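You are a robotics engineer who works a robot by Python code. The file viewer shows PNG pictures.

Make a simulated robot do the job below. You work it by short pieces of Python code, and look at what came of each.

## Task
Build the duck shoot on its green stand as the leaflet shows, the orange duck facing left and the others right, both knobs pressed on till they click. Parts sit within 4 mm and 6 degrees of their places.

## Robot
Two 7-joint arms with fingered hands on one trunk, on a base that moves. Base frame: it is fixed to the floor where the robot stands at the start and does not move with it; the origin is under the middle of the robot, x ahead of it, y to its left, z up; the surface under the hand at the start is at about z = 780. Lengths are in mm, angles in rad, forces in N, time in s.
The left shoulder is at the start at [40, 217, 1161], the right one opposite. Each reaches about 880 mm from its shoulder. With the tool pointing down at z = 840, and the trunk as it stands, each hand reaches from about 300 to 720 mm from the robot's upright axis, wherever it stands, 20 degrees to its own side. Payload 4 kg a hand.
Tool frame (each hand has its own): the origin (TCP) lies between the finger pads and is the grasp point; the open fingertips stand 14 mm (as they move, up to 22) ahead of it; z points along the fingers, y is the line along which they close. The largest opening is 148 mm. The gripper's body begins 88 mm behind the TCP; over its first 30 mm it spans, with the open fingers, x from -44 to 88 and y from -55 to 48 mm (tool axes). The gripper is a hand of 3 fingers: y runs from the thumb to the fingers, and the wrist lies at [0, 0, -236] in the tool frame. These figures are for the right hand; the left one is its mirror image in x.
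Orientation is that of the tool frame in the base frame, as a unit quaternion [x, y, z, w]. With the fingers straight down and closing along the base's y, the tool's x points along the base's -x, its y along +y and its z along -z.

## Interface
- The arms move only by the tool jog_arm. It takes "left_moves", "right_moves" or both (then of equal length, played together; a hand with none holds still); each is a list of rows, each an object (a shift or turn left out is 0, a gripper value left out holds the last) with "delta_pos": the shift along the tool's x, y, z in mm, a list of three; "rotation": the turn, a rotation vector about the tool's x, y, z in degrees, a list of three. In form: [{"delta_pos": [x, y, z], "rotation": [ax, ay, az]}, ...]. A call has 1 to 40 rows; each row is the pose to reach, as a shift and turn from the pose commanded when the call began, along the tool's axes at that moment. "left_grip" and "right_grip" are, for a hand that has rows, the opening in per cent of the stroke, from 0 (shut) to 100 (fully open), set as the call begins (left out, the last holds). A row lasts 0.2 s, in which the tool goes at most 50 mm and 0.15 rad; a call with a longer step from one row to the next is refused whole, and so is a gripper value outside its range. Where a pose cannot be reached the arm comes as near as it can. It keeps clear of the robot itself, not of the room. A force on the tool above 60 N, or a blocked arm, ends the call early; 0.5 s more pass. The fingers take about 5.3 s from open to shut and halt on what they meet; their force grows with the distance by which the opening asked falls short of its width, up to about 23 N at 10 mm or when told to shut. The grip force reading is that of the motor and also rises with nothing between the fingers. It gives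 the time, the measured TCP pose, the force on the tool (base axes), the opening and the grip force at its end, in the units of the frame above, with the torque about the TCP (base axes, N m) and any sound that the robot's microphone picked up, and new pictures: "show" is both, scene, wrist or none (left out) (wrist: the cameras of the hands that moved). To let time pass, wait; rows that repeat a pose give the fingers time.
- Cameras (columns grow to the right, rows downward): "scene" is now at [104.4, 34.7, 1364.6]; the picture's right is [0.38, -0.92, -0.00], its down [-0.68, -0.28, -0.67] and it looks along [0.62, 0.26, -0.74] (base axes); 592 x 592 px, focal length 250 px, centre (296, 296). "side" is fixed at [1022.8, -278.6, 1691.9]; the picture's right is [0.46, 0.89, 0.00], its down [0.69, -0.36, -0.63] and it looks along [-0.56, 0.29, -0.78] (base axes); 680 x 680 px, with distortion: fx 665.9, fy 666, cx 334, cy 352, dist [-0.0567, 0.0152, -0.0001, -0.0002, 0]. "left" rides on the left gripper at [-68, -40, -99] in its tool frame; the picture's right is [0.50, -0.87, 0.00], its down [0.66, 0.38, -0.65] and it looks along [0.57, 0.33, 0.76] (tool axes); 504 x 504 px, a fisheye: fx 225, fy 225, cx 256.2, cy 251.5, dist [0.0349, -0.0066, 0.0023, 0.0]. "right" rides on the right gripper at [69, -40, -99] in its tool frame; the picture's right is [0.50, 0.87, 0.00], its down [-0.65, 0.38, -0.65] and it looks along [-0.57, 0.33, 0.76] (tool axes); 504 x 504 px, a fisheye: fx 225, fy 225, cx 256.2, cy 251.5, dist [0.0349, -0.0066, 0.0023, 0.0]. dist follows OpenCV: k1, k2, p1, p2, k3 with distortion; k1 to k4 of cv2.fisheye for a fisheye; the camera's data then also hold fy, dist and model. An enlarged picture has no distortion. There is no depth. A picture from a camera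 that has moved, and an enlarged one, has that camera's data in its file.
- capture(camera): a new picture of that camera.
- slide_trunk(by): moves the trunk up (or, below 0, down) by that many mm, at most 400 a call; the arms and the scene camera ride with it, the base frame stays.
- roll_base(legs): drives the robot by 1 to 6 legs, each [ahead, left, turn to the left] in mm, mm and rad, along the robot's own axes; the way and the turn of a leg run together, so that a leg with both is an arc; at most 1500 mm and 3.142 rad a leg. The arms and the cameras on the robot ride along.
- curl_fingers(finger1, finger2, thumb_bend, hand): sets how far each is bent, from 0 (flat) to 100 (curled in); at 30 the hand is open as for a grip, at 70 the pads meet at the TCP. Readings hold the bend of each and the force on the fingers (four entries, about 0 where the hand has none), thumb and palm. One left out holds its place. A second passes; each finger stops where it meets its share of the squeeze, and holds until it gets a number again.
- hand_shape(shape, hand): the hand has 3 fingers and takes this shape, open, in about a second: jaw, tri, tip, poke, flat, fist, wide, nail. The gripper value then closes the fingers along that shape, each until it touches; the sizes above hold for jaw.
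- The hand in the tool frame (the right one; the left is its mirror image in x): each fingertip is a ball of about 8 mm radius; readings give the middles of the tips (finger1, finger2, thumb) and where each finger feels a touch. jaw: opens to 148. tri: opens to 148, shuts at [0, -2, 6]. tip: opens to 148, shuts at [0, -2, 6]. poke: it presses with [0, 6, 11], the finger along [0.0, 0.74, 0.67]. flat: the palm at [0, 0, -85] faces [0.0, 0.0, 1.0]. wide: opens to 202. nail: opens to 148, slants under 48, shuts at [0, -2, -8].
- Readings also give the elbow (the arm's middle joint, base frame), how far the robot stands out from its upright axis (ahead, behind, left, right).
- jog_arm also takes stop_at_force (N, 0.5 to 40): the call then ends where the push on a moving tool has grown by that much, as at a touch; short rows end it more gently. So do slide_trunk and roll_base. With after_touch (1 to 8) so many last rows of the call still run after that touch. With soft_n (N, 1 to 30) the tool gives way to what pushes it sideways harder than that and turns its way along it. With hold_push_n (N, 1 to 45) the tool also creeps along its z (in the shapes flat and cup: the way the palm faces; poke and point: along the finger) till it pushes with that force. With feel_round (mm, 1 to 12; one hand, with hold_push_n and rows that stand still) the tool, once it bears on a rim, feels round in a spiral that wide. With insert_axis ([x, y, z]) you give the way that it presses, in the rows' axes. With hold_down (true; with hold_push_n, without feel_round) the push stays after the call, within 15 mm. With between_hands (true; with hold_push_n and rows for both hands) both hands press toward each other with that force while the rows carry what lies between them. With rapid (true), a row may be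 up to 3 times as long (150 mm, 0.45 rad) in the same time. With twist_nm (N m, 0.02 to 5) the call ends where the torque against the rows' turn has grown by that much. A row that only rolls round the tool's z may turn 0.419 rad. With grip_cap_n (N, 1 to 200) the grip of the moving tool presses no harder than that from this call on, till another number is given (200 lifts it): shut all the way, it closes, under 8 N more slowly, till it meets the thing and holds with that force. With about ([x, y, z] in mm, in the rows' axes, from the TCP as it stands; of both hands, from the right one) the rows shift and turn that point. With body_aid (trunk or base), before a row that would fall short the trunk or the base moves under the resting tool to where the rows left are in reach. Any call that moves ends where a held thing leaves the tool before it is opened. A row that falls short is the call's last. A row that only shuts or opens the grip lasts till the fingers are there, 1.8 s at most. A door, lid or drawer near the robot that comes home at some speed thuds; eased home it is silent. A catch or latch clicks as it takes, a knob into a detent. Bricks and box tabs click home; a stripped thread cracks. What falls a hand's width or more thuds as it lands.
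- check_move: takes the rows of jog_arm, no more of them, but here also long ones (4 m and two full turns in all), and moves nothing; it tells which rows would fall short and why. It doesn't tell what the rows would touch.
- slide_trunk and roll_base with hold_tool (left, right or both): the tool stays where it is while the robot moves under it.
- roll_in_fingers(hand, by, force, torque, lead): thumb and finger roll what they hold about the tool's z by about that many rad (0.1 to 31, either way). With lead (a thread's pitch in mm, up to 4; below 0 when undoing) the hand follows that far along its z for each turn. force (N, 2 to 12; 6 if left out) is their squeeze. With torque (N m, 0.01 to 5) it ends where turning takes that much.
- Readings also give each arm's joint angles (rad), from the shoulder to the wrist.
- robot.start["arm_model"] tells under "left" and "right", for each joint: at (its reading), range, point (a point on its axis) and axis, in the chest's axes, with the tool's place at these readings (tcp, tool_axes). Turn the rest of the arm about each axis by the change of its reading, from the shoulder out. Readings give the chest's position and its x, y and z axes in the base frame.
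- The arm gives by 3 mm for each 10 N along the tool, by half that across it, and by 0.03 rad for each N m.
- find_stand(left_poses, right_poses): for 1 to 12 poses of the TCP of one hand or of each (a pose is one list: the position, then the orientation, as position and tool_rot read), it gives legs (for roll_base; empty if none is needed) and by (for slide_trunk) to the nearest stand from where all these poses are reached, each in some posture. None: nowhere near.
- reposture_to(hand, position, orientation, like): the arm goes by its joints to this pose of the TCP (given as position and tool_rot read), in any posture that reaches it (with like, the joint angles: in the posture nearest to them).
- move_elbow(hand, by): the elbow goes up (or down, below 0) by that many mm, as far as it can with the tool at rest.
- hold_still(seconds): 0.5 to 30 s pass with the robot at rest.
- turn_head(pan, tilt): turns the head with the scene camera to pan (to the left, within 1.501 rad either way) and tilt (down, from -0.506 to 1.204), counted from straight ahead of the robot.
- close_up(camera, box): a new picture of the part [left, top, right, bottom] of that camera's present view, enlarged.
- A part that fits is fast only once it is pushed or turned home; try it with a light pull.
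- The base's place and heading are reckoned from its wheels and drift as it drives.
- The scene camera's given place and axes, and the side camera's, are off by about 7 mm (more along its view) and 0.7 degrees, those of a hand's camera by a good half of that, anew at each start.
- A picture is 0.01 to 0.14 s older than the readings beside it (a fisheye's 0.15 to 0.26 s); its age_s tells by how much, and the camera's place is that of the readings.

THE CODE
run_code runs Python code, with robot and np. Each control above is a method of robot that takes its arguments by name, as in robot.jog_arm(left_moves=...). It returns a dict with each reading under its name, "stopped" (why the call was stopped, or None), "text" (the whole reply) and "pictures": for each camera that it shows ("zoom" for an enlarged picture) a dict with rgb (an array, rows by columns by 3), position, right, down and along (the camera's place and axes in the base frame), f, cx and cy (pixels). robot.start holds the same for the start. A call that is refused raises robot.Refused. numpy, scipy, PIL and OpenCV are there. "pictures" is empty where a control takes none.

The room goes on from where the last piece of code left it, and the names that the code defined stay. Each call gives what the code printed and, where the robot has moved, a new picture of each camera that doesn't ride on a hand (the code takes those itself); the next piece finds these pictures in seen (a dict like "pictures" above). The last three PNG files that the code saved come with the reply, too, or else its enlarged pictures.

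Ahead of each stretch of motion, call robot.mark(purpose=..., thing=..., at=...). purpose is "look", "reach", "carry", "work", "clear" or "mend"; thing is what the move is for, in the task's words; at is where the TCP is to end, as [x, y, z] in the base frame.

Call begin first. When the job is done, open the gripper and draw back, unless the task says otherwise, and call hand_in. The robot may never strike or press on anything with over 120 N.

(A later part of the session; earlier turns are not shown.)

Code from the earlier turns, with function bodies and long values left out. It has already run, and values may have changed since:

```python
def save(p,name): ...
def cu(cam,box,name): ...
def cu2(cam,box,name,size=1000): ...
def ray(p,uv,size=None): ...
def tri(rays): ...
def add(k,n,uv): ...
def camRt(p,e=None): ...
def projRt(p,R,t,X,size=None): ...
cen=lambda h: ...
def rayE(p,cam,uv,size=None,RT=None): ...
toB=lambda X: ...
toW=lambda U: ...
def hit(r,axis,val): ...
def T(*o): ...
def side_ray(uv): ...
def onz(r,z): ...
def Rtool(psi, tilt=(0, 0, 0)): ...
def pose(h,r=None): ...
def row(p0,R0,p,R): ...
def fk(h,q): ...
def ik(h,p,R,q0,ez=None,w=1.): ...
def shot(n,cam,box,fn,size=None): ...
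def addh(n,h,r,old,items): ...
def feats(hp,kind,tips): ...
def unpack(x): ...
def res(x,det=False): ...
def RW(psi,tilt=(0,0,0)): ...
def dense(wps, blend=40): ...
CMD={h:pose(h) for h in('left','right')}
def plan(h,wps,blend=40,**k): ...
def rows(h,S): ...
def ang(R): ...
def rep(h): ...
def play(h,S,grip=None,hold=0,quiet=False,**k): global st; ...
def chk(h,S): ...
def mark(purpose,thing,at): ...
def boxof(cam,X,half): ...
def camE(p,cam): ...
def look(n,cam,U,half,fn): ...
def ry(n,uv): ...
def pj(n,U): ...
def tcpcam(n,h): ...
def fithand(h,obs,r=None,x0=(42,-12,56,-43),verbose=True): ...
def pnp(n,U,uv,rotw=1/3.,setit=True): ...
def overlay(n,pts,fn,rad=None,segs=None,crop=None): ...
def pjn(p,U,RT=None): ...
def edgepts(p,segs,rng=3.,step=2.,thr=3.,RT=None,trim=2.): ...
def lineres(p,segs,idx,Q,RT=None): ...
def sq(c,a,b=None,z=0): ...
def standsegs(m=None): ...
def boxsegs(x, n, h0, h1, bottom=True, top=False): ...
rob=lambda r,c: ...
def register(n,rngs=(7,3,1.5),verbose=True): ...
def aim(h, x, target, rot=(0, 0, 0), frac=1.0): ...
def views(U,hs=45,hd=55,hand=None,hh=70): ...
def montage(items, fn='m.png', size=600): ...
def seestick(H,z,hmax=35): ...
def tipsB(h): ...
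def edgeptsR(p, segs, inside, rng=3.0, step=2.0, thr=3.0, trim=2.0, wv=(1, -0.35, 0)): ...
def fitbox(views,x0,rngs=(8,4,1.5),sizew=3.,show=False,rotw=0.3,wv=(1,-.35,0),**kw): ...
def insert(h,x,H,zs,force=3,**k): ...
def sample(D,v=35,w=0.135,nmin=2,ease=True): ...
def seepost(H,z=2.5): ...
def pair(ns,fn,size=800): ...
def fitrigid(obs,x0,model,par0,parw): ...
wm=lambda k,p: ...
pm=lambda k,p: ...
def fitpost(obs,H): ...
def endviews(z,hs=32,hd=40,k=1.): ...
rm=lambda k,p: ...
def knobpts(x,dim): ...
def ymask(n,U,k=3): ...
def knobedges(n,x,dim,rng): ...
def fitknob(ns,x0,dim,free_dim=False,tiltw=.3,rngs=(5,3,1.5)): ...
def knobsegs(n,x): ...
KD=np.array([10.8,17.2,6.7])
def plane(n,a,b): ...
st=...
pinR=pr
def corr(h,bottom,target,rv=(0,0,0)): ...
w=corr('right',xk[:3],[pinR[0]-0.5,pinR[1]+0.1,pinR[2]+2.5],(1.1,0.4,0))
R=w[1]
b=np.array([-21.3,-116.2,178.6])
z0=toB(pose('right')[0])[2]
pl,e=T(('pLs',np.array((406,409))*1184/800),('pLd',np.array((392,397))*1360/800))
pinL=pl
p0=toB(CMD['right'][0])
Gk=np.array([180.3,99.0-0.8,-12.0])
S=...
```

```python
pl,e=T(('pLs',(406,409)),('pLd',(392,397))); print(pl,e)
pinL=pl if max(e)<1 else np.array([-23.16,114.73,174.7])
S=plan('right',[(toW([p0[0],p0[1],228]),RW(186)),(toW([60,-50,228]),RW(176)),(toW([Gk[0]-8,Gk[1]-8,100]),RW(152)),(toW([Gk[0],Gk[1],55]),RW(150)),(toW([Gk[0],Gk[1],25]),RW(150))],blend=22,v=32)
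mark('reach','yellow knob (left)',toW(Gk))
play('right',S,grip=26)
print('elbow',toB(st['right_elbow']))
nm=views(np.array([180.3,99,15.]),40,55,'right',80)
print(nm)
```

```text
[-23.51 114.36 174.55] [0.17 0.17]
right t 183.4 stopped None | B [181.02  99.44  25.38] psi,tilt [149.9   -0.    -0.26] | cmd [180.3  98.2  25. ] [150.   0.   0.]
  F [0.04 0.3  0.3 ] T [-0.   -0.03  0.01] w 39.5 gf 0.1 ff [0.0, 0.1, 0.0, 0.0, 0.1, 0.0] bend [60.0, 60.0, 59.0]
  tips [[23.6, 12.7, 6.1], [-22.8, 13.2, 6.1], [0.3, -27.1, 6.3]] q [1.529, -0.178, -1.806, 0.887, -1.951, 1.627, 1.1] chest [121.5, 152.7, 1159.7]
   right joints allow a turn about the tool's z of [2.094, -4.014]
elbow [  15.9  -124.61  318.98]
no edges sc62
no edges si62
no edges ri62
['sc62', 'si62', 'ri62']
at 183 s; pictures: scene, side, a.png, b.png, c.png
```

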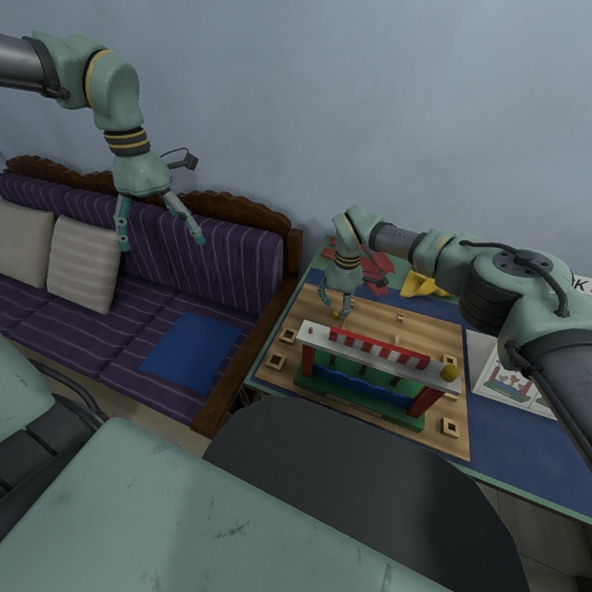

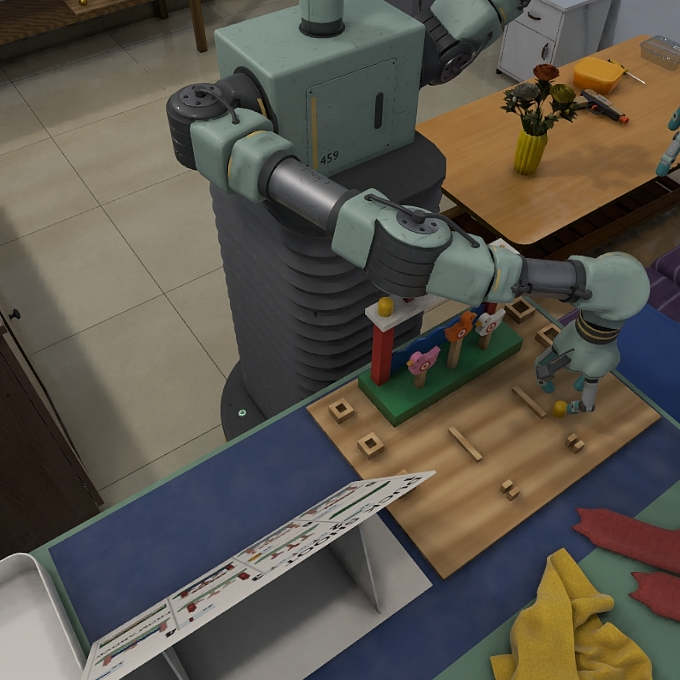

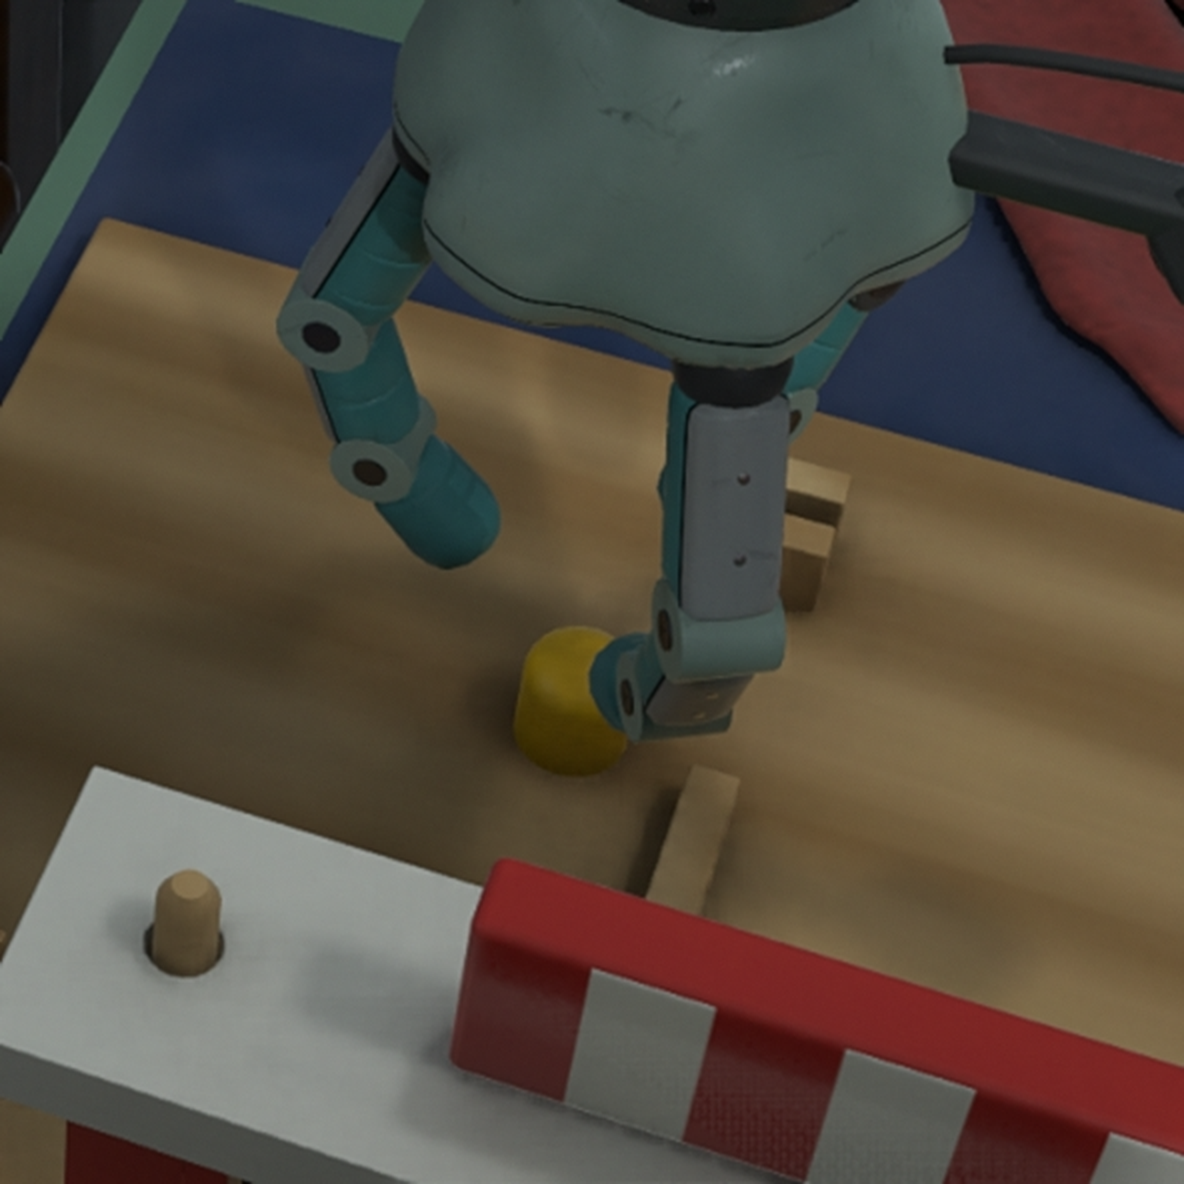

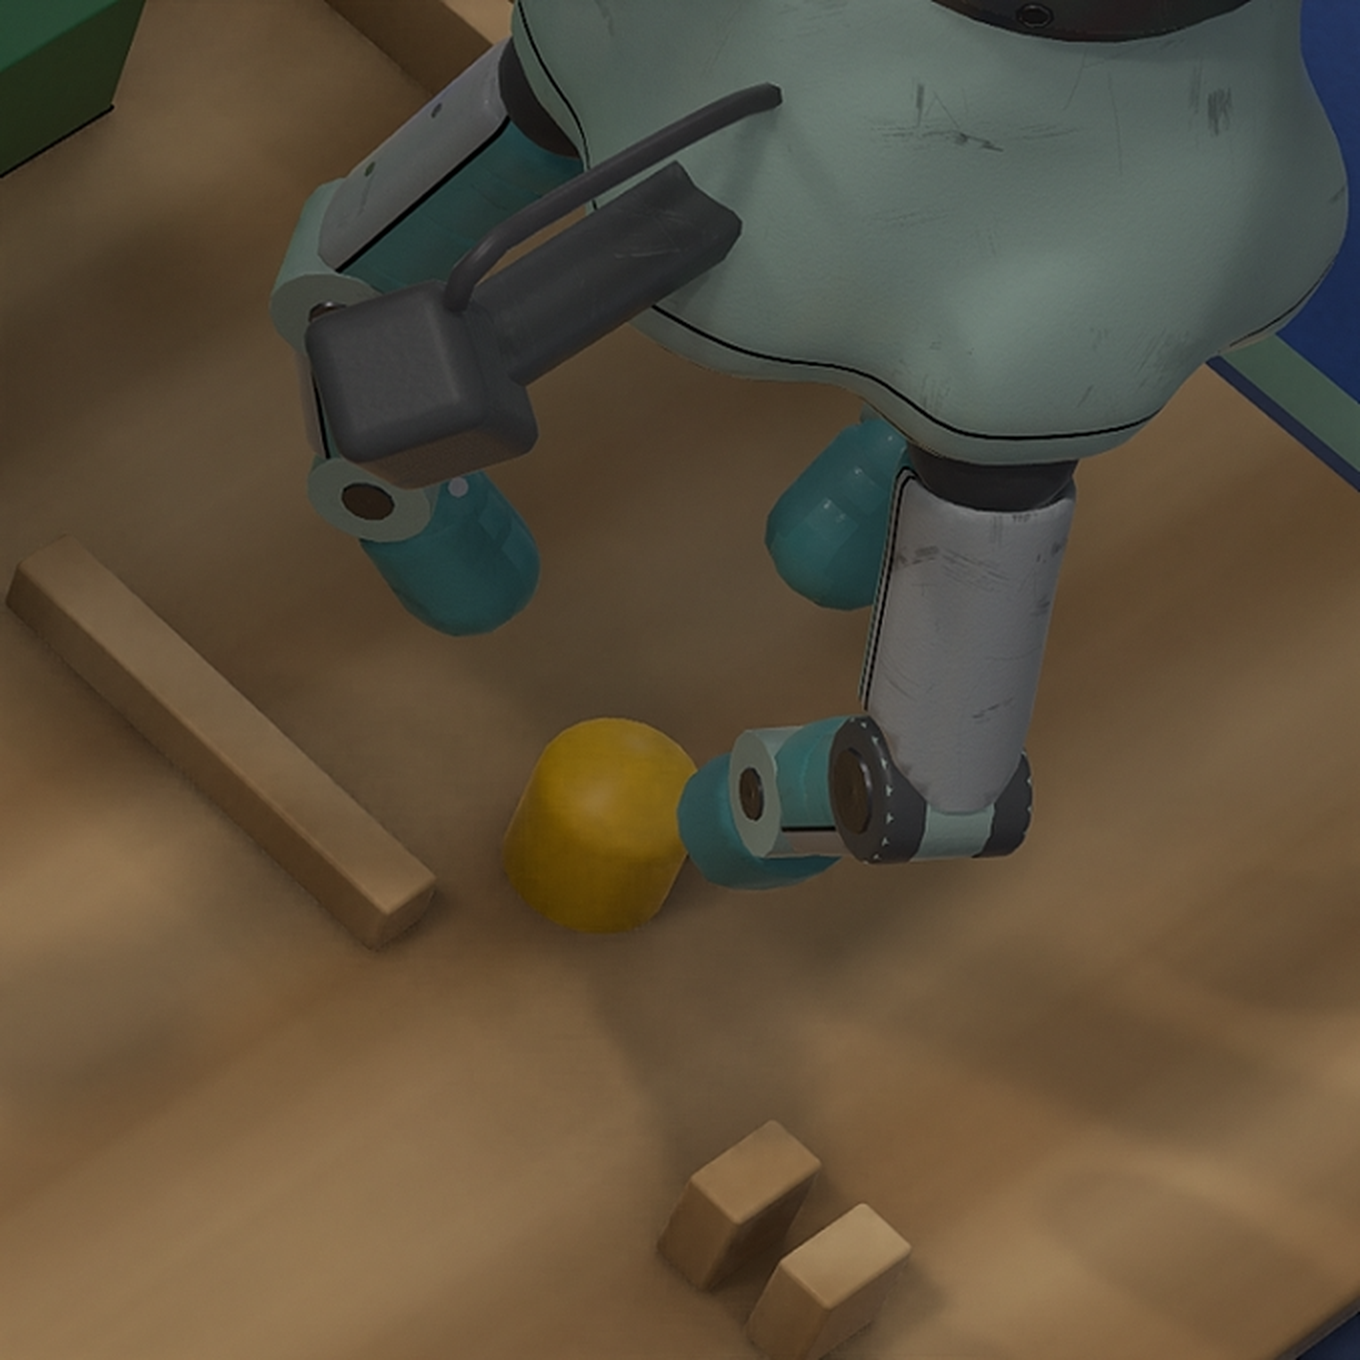

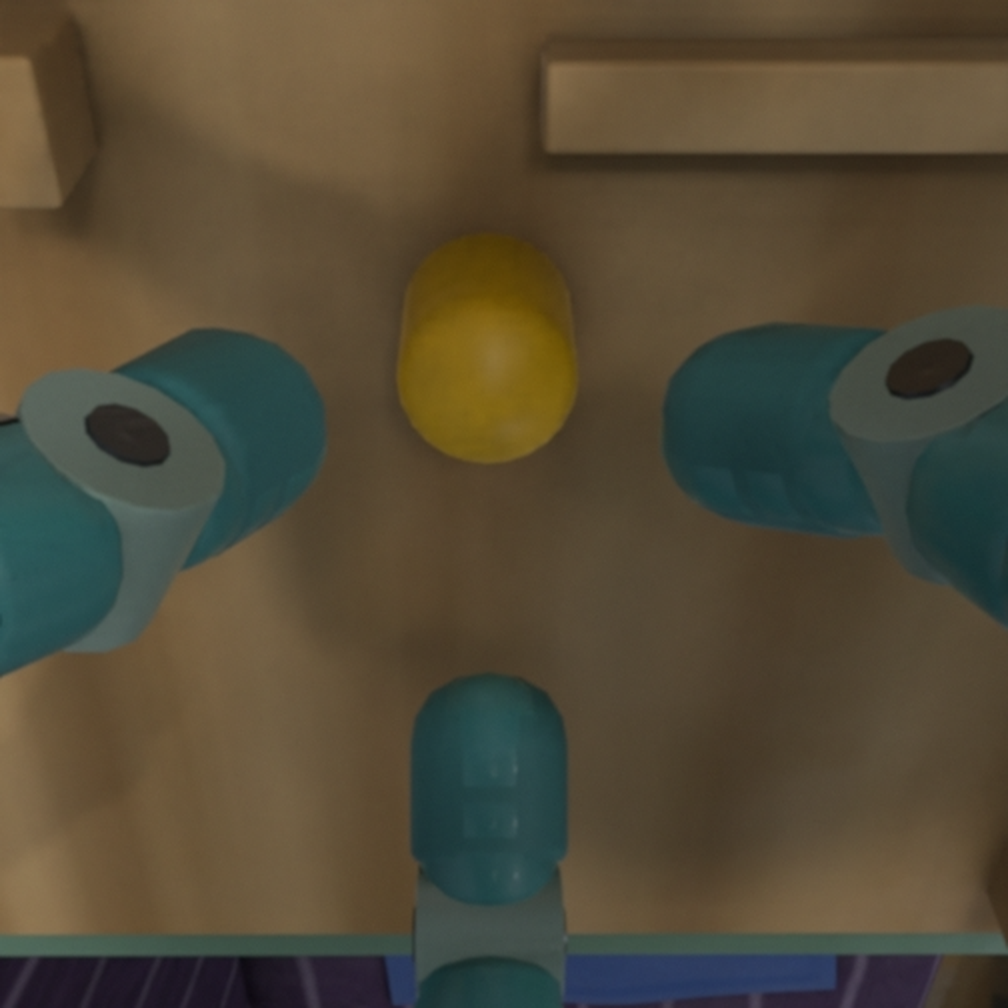

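```python
x=fithand('right',[('sc62','m',1,(321,337)),('sc62','d',1,(369,472)),('sc62','m',0,(665,628)),('sc62','d',0,(627,697)),('si62','d',0,(367,501))],x0=(42,-12,56,-43))
tcp=toB(pose('right')[0])+x[:3]
kl=fitknob(['sc62','si62'],np.array([180.3,98.9,-29.7,0,0]),KD,tiltw=30)
c=toB(CMD['right'][0]); d=kl[:2]-tcp[:2]; print(d)
if np.linalg.norm(d)<4:
    G=np.array([c[0]+d[0],c[1]+d[1],-12.0])
    S=plan('right',[(toW([G[0],G[1],10]),RW(150)),(toW(G),RW(150))],blend=5,v=9,nmin=5)
    play('right',S,grip=22,stop_at_force=5)
    print('elbow',toB(st['right_elbow']))
    nm=views(np.array([180.3,99,-5.]),35,50,'right',60)
    print(nm)
```

```text
offset [-1.3   0.45 -0.35] true TCP [179.73  99.89  25.03] par [ 43.23 -11.33  53.93 -43.54] res [ 0.5  0.5 -2.2  1.5  2.   0.   2.4  2.   3.3 -1.3]
knob [180.35  98.85 -29.73  -0.    -0.    10.8   17.2    6.7 ] [71, 78] 0.3 sd [0.02 0.03 0.05 0.02 0.02]
[ 0.62 -1.04]
right t 185.4 stopped None | B [181.48  99.08 -12.22] psi,tilt [149.9   -0.    -0.26] | cmd [180.92  97.16 -12.  ] [150.   0.   0.]
  F [-0.56  0.37  0.3 ] T [-0.02 -0.01 -0.02] w 33.1 gf 0.1 ff [0.1, 0.1, 0.1, 0.0, 0.1, 0.0] bend [61.0, 62.0, 61.0]
  tips [[20.9, 11.6, 6.2], [-19.8, 11.4, 6.3], [-0.1, -24.5, 5.6]] q [1.461, -0.192, -1.822, 0.834, -1.967, 1.573, 1.093] chest [121.5, 152.7, 1159.7]
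   right joints allow a turn about the tool's z of [2.094, -4.014]
elbow [  12.36 -121.63  294.08]
no edges sc63
no edges si63
no edges ri63
['sc63', 'si63', 'ri63']
at 185 s; pictures: scene, side, a.png, b.png, c.png
```

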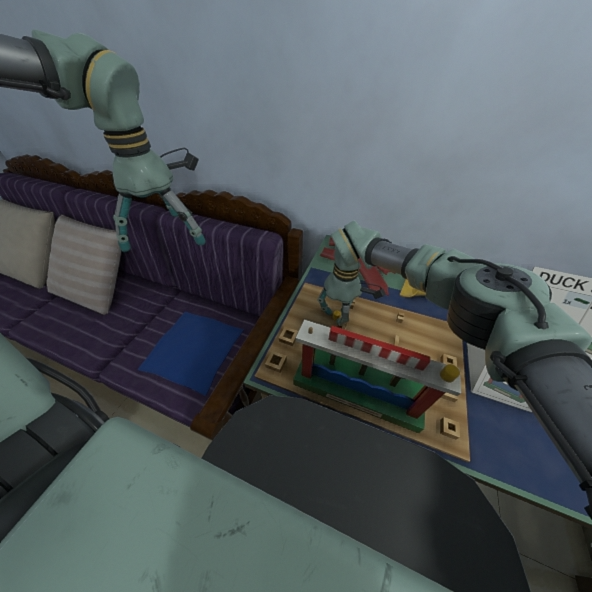

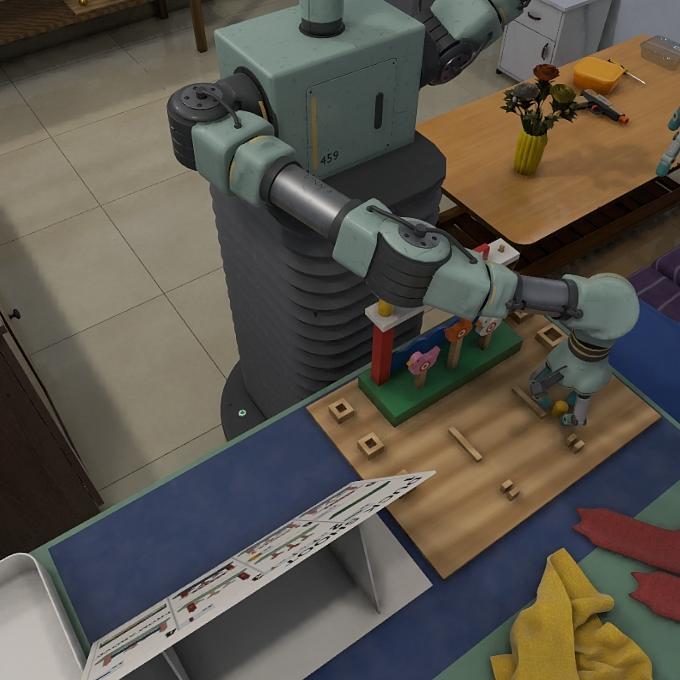

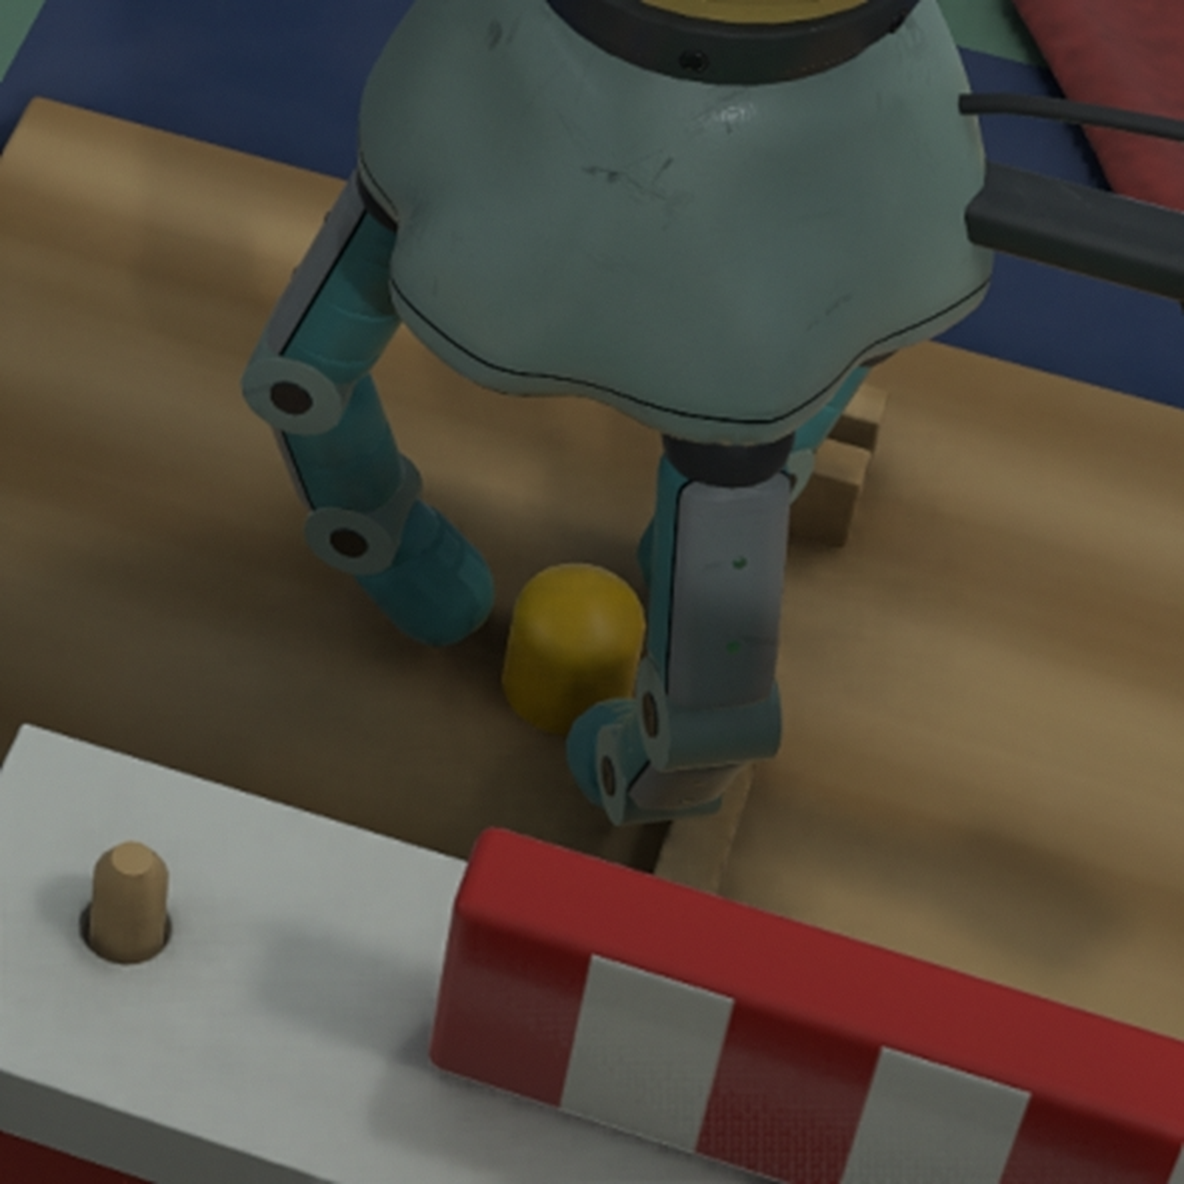

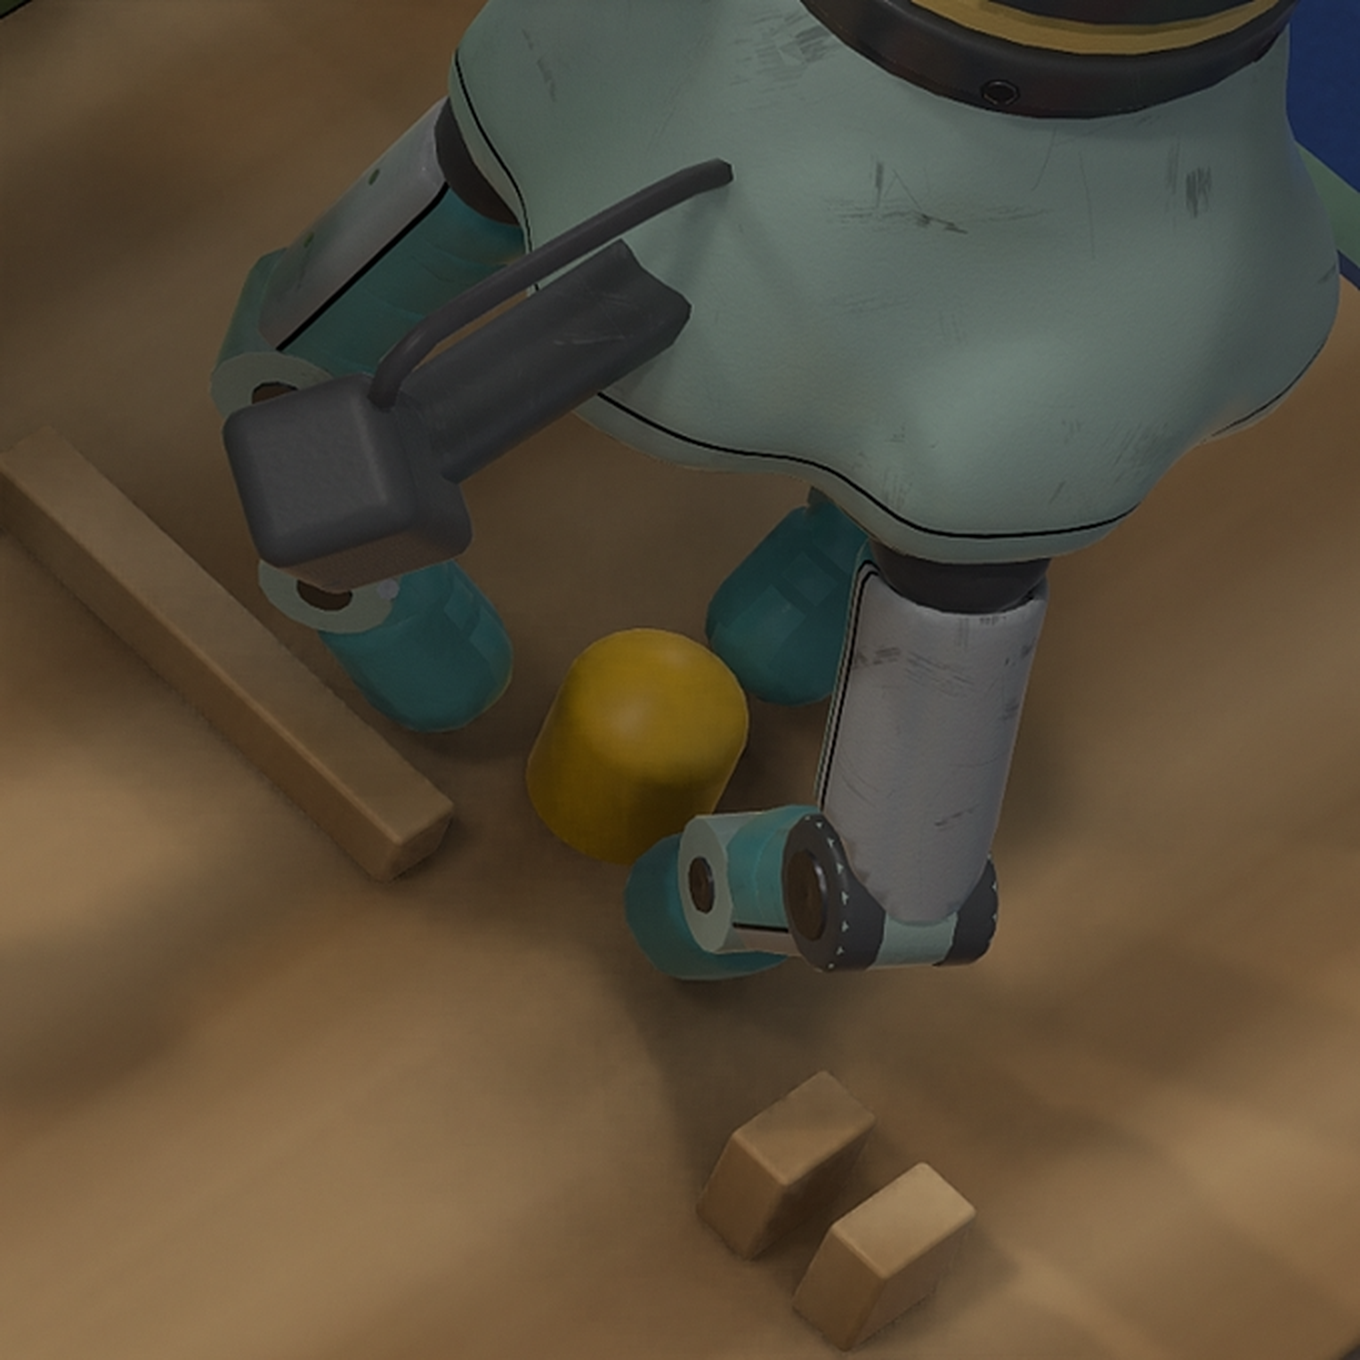

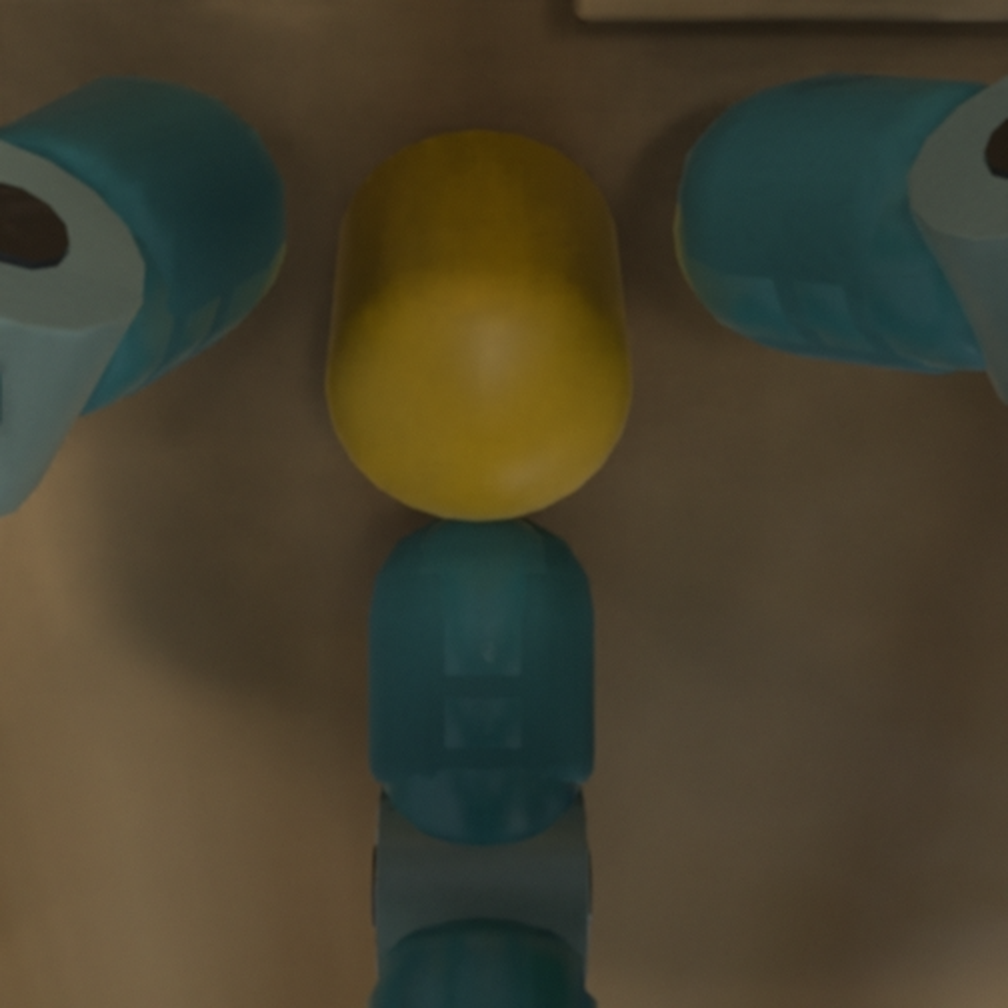

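```python
play('right',[CMD['right']],grip=0,grip_cap_n=7)
ff=st['right_finger forces']
if not st['stopped'] and min(ff[0],ff[1],ff[4])>2.5:
    Tg=np.array([pinL[0]+1.0,pinL[1]-1.2,pinL[2]+17.3+9])
    S=plan('right',[(toW([G[0],G[1],35]),RW(150)),(toW([105,107,200]),RW(162)),(toW([Tg[0]+8,Tg[1],Tg[2]+14]),RW(170)),(toW(Tg),RW(170))],blend=35,v=26)
    t=chk('right',S); print(len(S),t[:120])
    if t.startswith('every'):
        mark('carry','yellow knob (left)',toW([Tg[0],Tg[1],179.5]))
        play('right',[CMD['right']]+list(S),grip=0,grip_cap_n=18)
nm=views(pinL+[0,0,12],28,34,'right',60)
print(nm)
xk=fitknob(nm[:2],np.array([pinL[0],pinL[1],pinL[2]+8.5,0,0]),KD,tiltw=0.3)
overlay(nm[0],[],'a.png',segs=knobsegs(nm[0],xk)); overlay(nm[1],[],'b.png',segs=knobsegs(nm[1],xk))
print(xk[:3]-pinL)
```

```text
right t 186.6 stopped None | B [181.62  99.36 -12.62] psi,tilt [149.9   -0.    -0.26] | cmd [180.92  97.16 -12.  ] [150.   0.   0.]
  F [-1.09 -0.66  0.1 ] T [-0.02  0.01  0.  ] w 17.8 gf 7.0 ff [6.2, 6.1, 0.0, 0.0, 6.1, 0.1] bend [65.0, 66.0, 65.0]
  tips [[14.4, 8.0, 5.9], [-14.0, 7.8, 5.7], [0.1, -15.4, 6.4]] q [1.459, -0.194, -1.822, 0.833, -1.967, 1.573, 1.093] chest [121.5, 152.7, 1159.6]
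   left_mean force [-0.07, 0.04, -0.2]
   right_mean force [0.07, -0.01, 0.31]
   right_touch [[9.7, 5.5, 6.3], [-9.0, 5.1, 5.9], [0.0, -10.9, 7.1]]
   right joints allow a turn about the tool's z of [2.094, -4.014]
16 every row is in reach
right fingertips at the last pose, as now bent (base frame): [[447.0, 296.0, 1016.0], [448.0, 325.
right t 190.4 stopped None | B [-22.05 114.39 201.38] psi,tilt [169.58   0.46  -0.24] | cmd [-22.51 113.16 200.85] [170.   0.   0.]
  F [-0.29 -0.67  1.4 ] T [-0.03  0.02 -0.01] w 18.5 gf 17.8 ff [14.3, 15.7, 0.1, 0.0, 15.0, 0.1] bend [66.0, 66.0, 65.0]
  tips [[13.7, 8.2, 4.9], [-14.2, 7.9, 5.8], [0.0, -14.8, 5.0]] q [1.871, -0.059, -1.559, 1.749, -1.857, 1.819, 1.41] chest [121.0, 152.6, 1159.7]
   right_touch [[8.7, 6.1, 5.9], [-10.1, 5.1, 6.5], [-0.2, -10.3, 6.3]]
   right joints allow a turn about the tool's z of [2.094, -4.363]
no edges sc64
no edges si64
no edges ri64
['sc64', 'si64', 'ri64']
knob [-22.16 113.86 182.36  -0.83   0.65  10.8   17.2    6.7 ] [41, 35] 0.41 sd [0.07 0.05 0.03 0.24 0.42]
[ 1.35 -0.5   7.81]
at 190 s; pictures: scene, side, c.png, a.png, b.png
```

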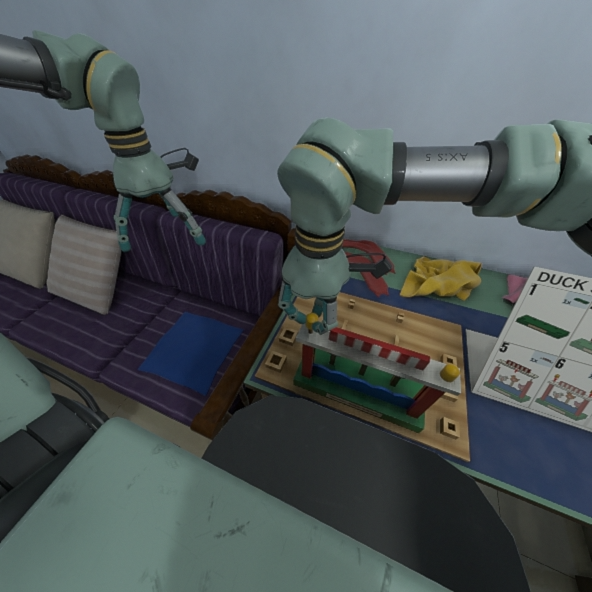

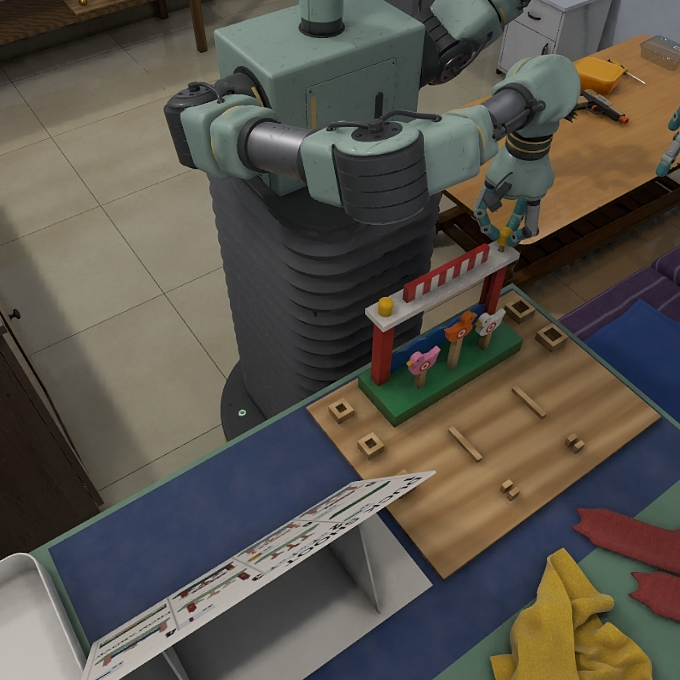

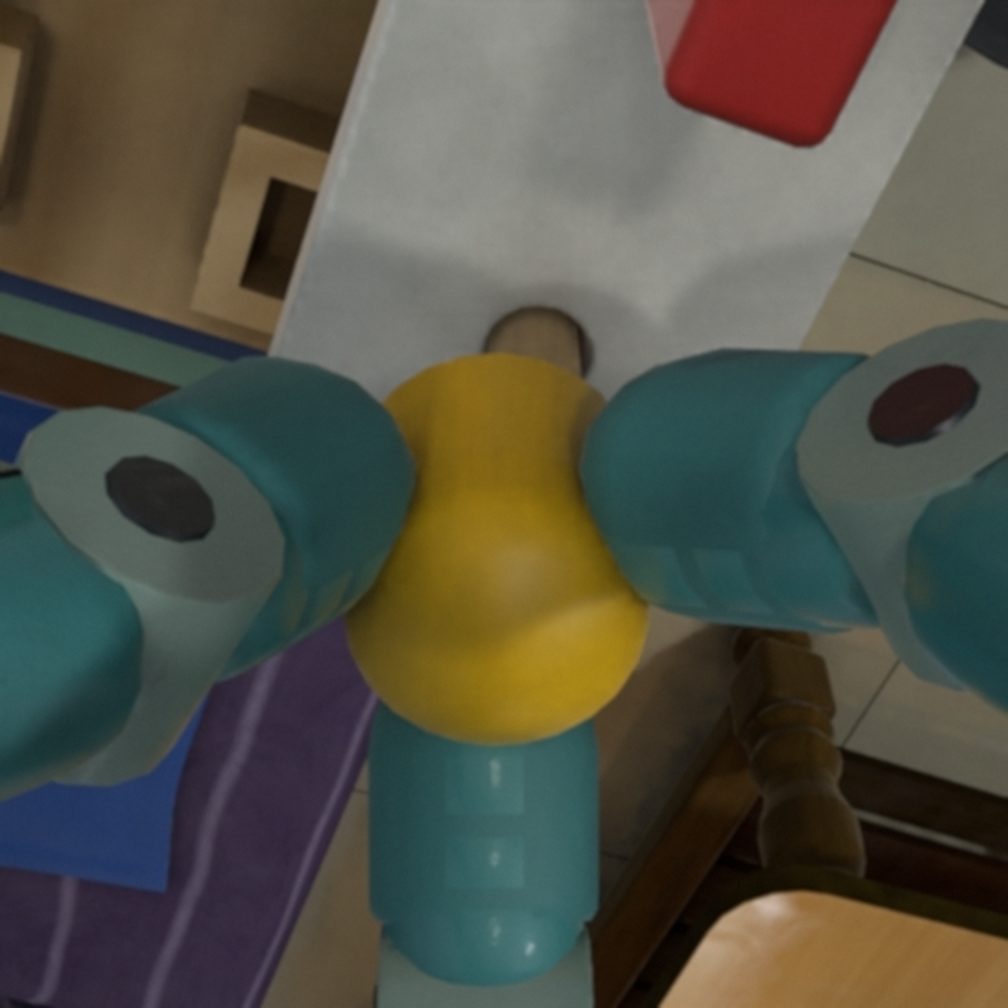

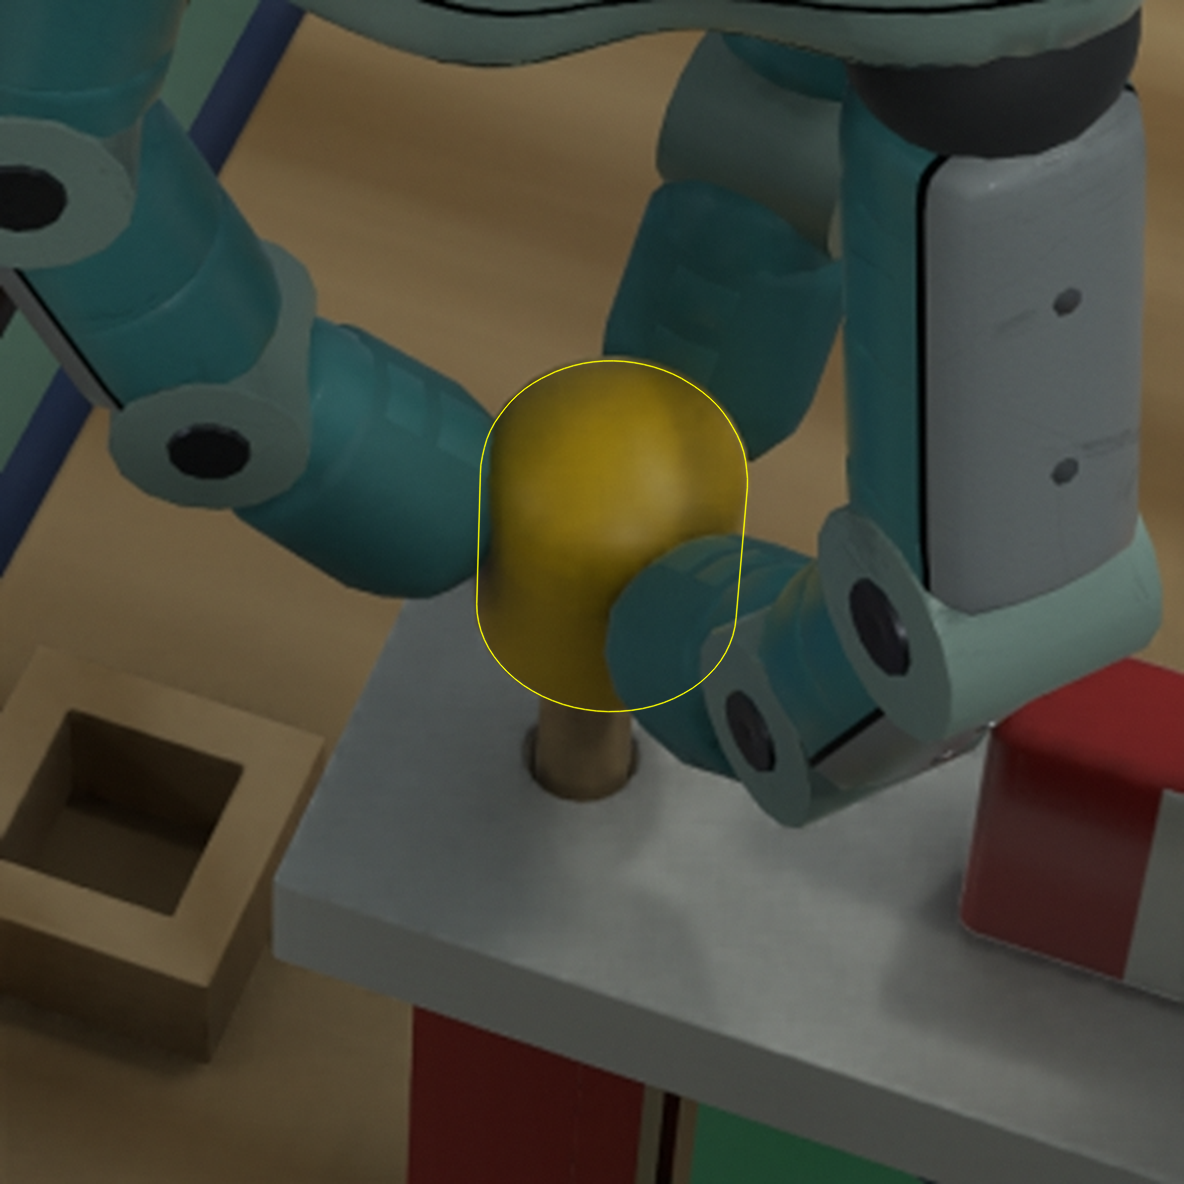

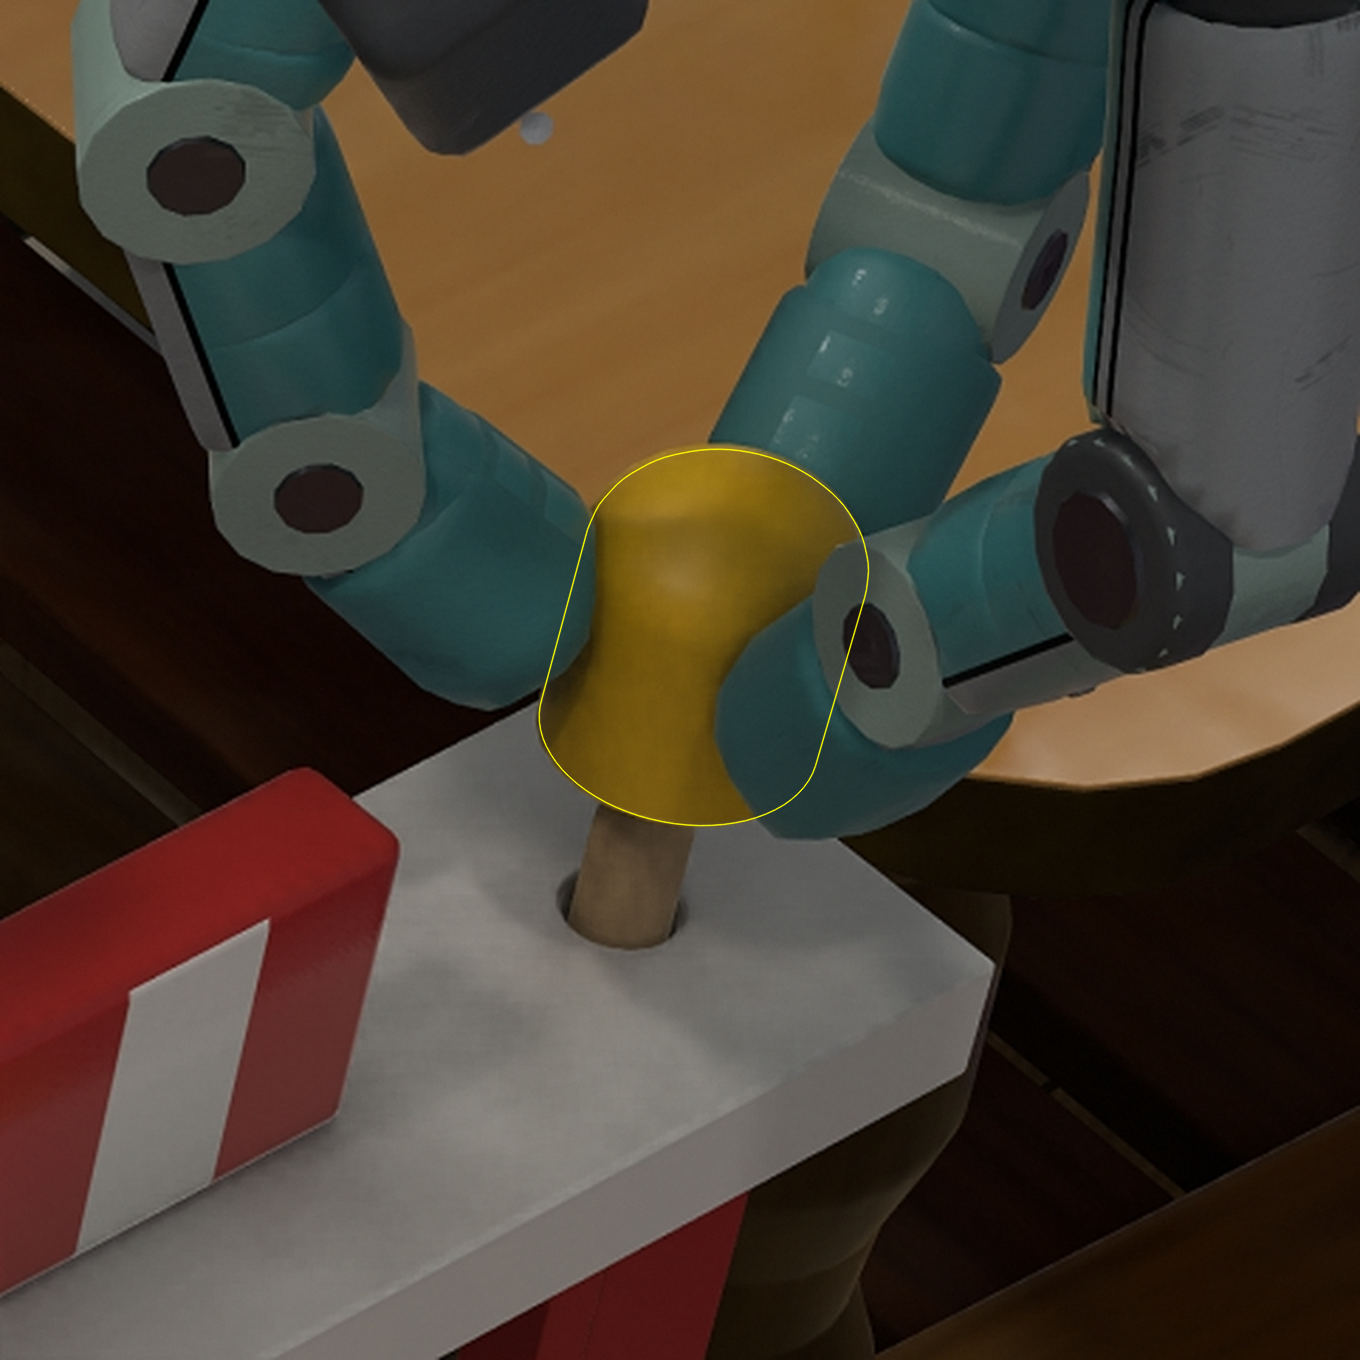

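```python
w=corr('right',xk[:3],[pinL[0],pinL[1],pinL[2]+2.5],(0,0,0))
S=plan('right',[w],v=4,nmin=2)
play('right',S)
nm=views(pinL+[0,0,8],28,34,'right',60)
xk=fitknob(nm[:2],np.array([pinL[0],pinL[1],pinL[2]+2.5,0,0]),KD,tiltw=0.3)
d=pinL-xk[:3]; print(nm,-d)
if np.linalg.norm(d[:2])<1.2 and -4<d[2]<-1:
    p,R=CMD['right']; b=toB(p)+[d[0],d[1],0]
    z_ref=toB(pose('right')[0])[2]-xk[2]; print('tcp over bottom',z_ref)
    zseat=b[2]-(xk[2]-162.3); print('seat cmd',zseat)
    mark('work','yellow knob (left)',toW([b[0],b[1],zseat]))
    S=[(toW(b-[0,0,q]),R) for q in [0.7,2,3.5,5,7,9,11,12.5,14,15,16,17,18,19,20]]
    play('right',S,stop_at_force=8)
    nm=views(pinL+[0,0,-5],28,34,'right',60)
    zb=toB(pose('right')[0])[2]-z_ref
    xk=fitknob(nm[:2],np.array([pinL[0],pinL[1],zb,0,0]),KD,tiltw=0.3)
    print(nm,zb,xk[:3]-pinL)
```

```text
right t 191.5 stopped None | B [-24.75 115.35 196.18] psi,tilt [169.58   0.48  -0.08] | cmd [-23.86 113.65 195.54] [170.   0.   0.]
  F [ 0.13 -0.52  0.  ] T [-0.    0.05  0.01] w 18.5 gf 17.9 ff [14.3, 15.6, 0.0, 0.1, 15.0, 0.2] bend [66.0, 66.0, 65.0]
  tips [[13.7, 8.2, 4.9], [-14.2, 7.9, 5.8], [0.0, -14.8, 5.0]] q [1.859, -0.063, -1.564, 1.756, -1.866, 1.812, 1.422] chest [120.9, 151.9, 1160.4]
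   right_touch [[9.7, 6.3, 5.7], [-9.9, 5.4, 6.9], [0.2, -10.5, 5.7]]
   right joints allow a turn about the tool's z of [2.094, -4.363]
no edges sc65
no edges si65
no edges ri65
knob [-24.01 114.56 176.37  -1.28   1.95  10.8   17.2    6.7 ] [41, 37] 0.38 sd [0.05 0.04 0.03 0.2  0.31]
['sc65', 'si65', 'ri65'] [-0.5   0.2   1.83]
tcp over bottom 19.80462141932395
seat cmd 181.46568984979945
right t 195.0 stopped stopped in row 15 (right hand): the force on the tool changed by as much as was asked; the commanded pose now lies on the row's line, as far along as the tool got | B [-23.54 114.59 181.08] psi,tilt [169.58   0.48  -0.08] | cmd [-23.54 114.59 181.08] [169.58   0.48  -0.08]
  F [-0.3  -0.77  2.9 ] T [ 0.03  0.03 -0.02] w 18.7 gf 17.3 ff [15.0, 17.0, 0.0, 0.0, 15.9, 0.0] bend [66.0, 66.0, 65.0]
  tips [[13.7, 8.2, 4.9], [-13.7, 7.0, 4.7], [0.0, -14.8, 5.0]] q [1.834, -0.061, -1.581, 1.768, -1.885, 1.791, 1.44] chest [120.9, 152.0, 1160.3]
   right_touch [[9.0, 5.8, 6.6], [-10.1, 4.6, 5.8], [-0.5, -10.1, 5.3]]
   right joints allow a turn about the tool's z of [2.094, -4.363]
   heard snap
   stopped in row 15 (right hand) the force on the tool changed by as much as was asked; the commanded pose now lies on the row's line, as far along as the tool got
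no edges sc66
no edges si66
no edges ri66
knob [-23.29 114.27 162.98  -0.44   0.07  10.8   17.2    6.7 ] [36, 32] 0.37 sd [0.09 0.1  0.04 0.39 0.46]
['sc66', 'si66', 'ri66'] 161.27467222014198 [  0.21  -0.09 -11.57]
at 195 s; pictures: scene, side, a.png, b.png, c.png
```

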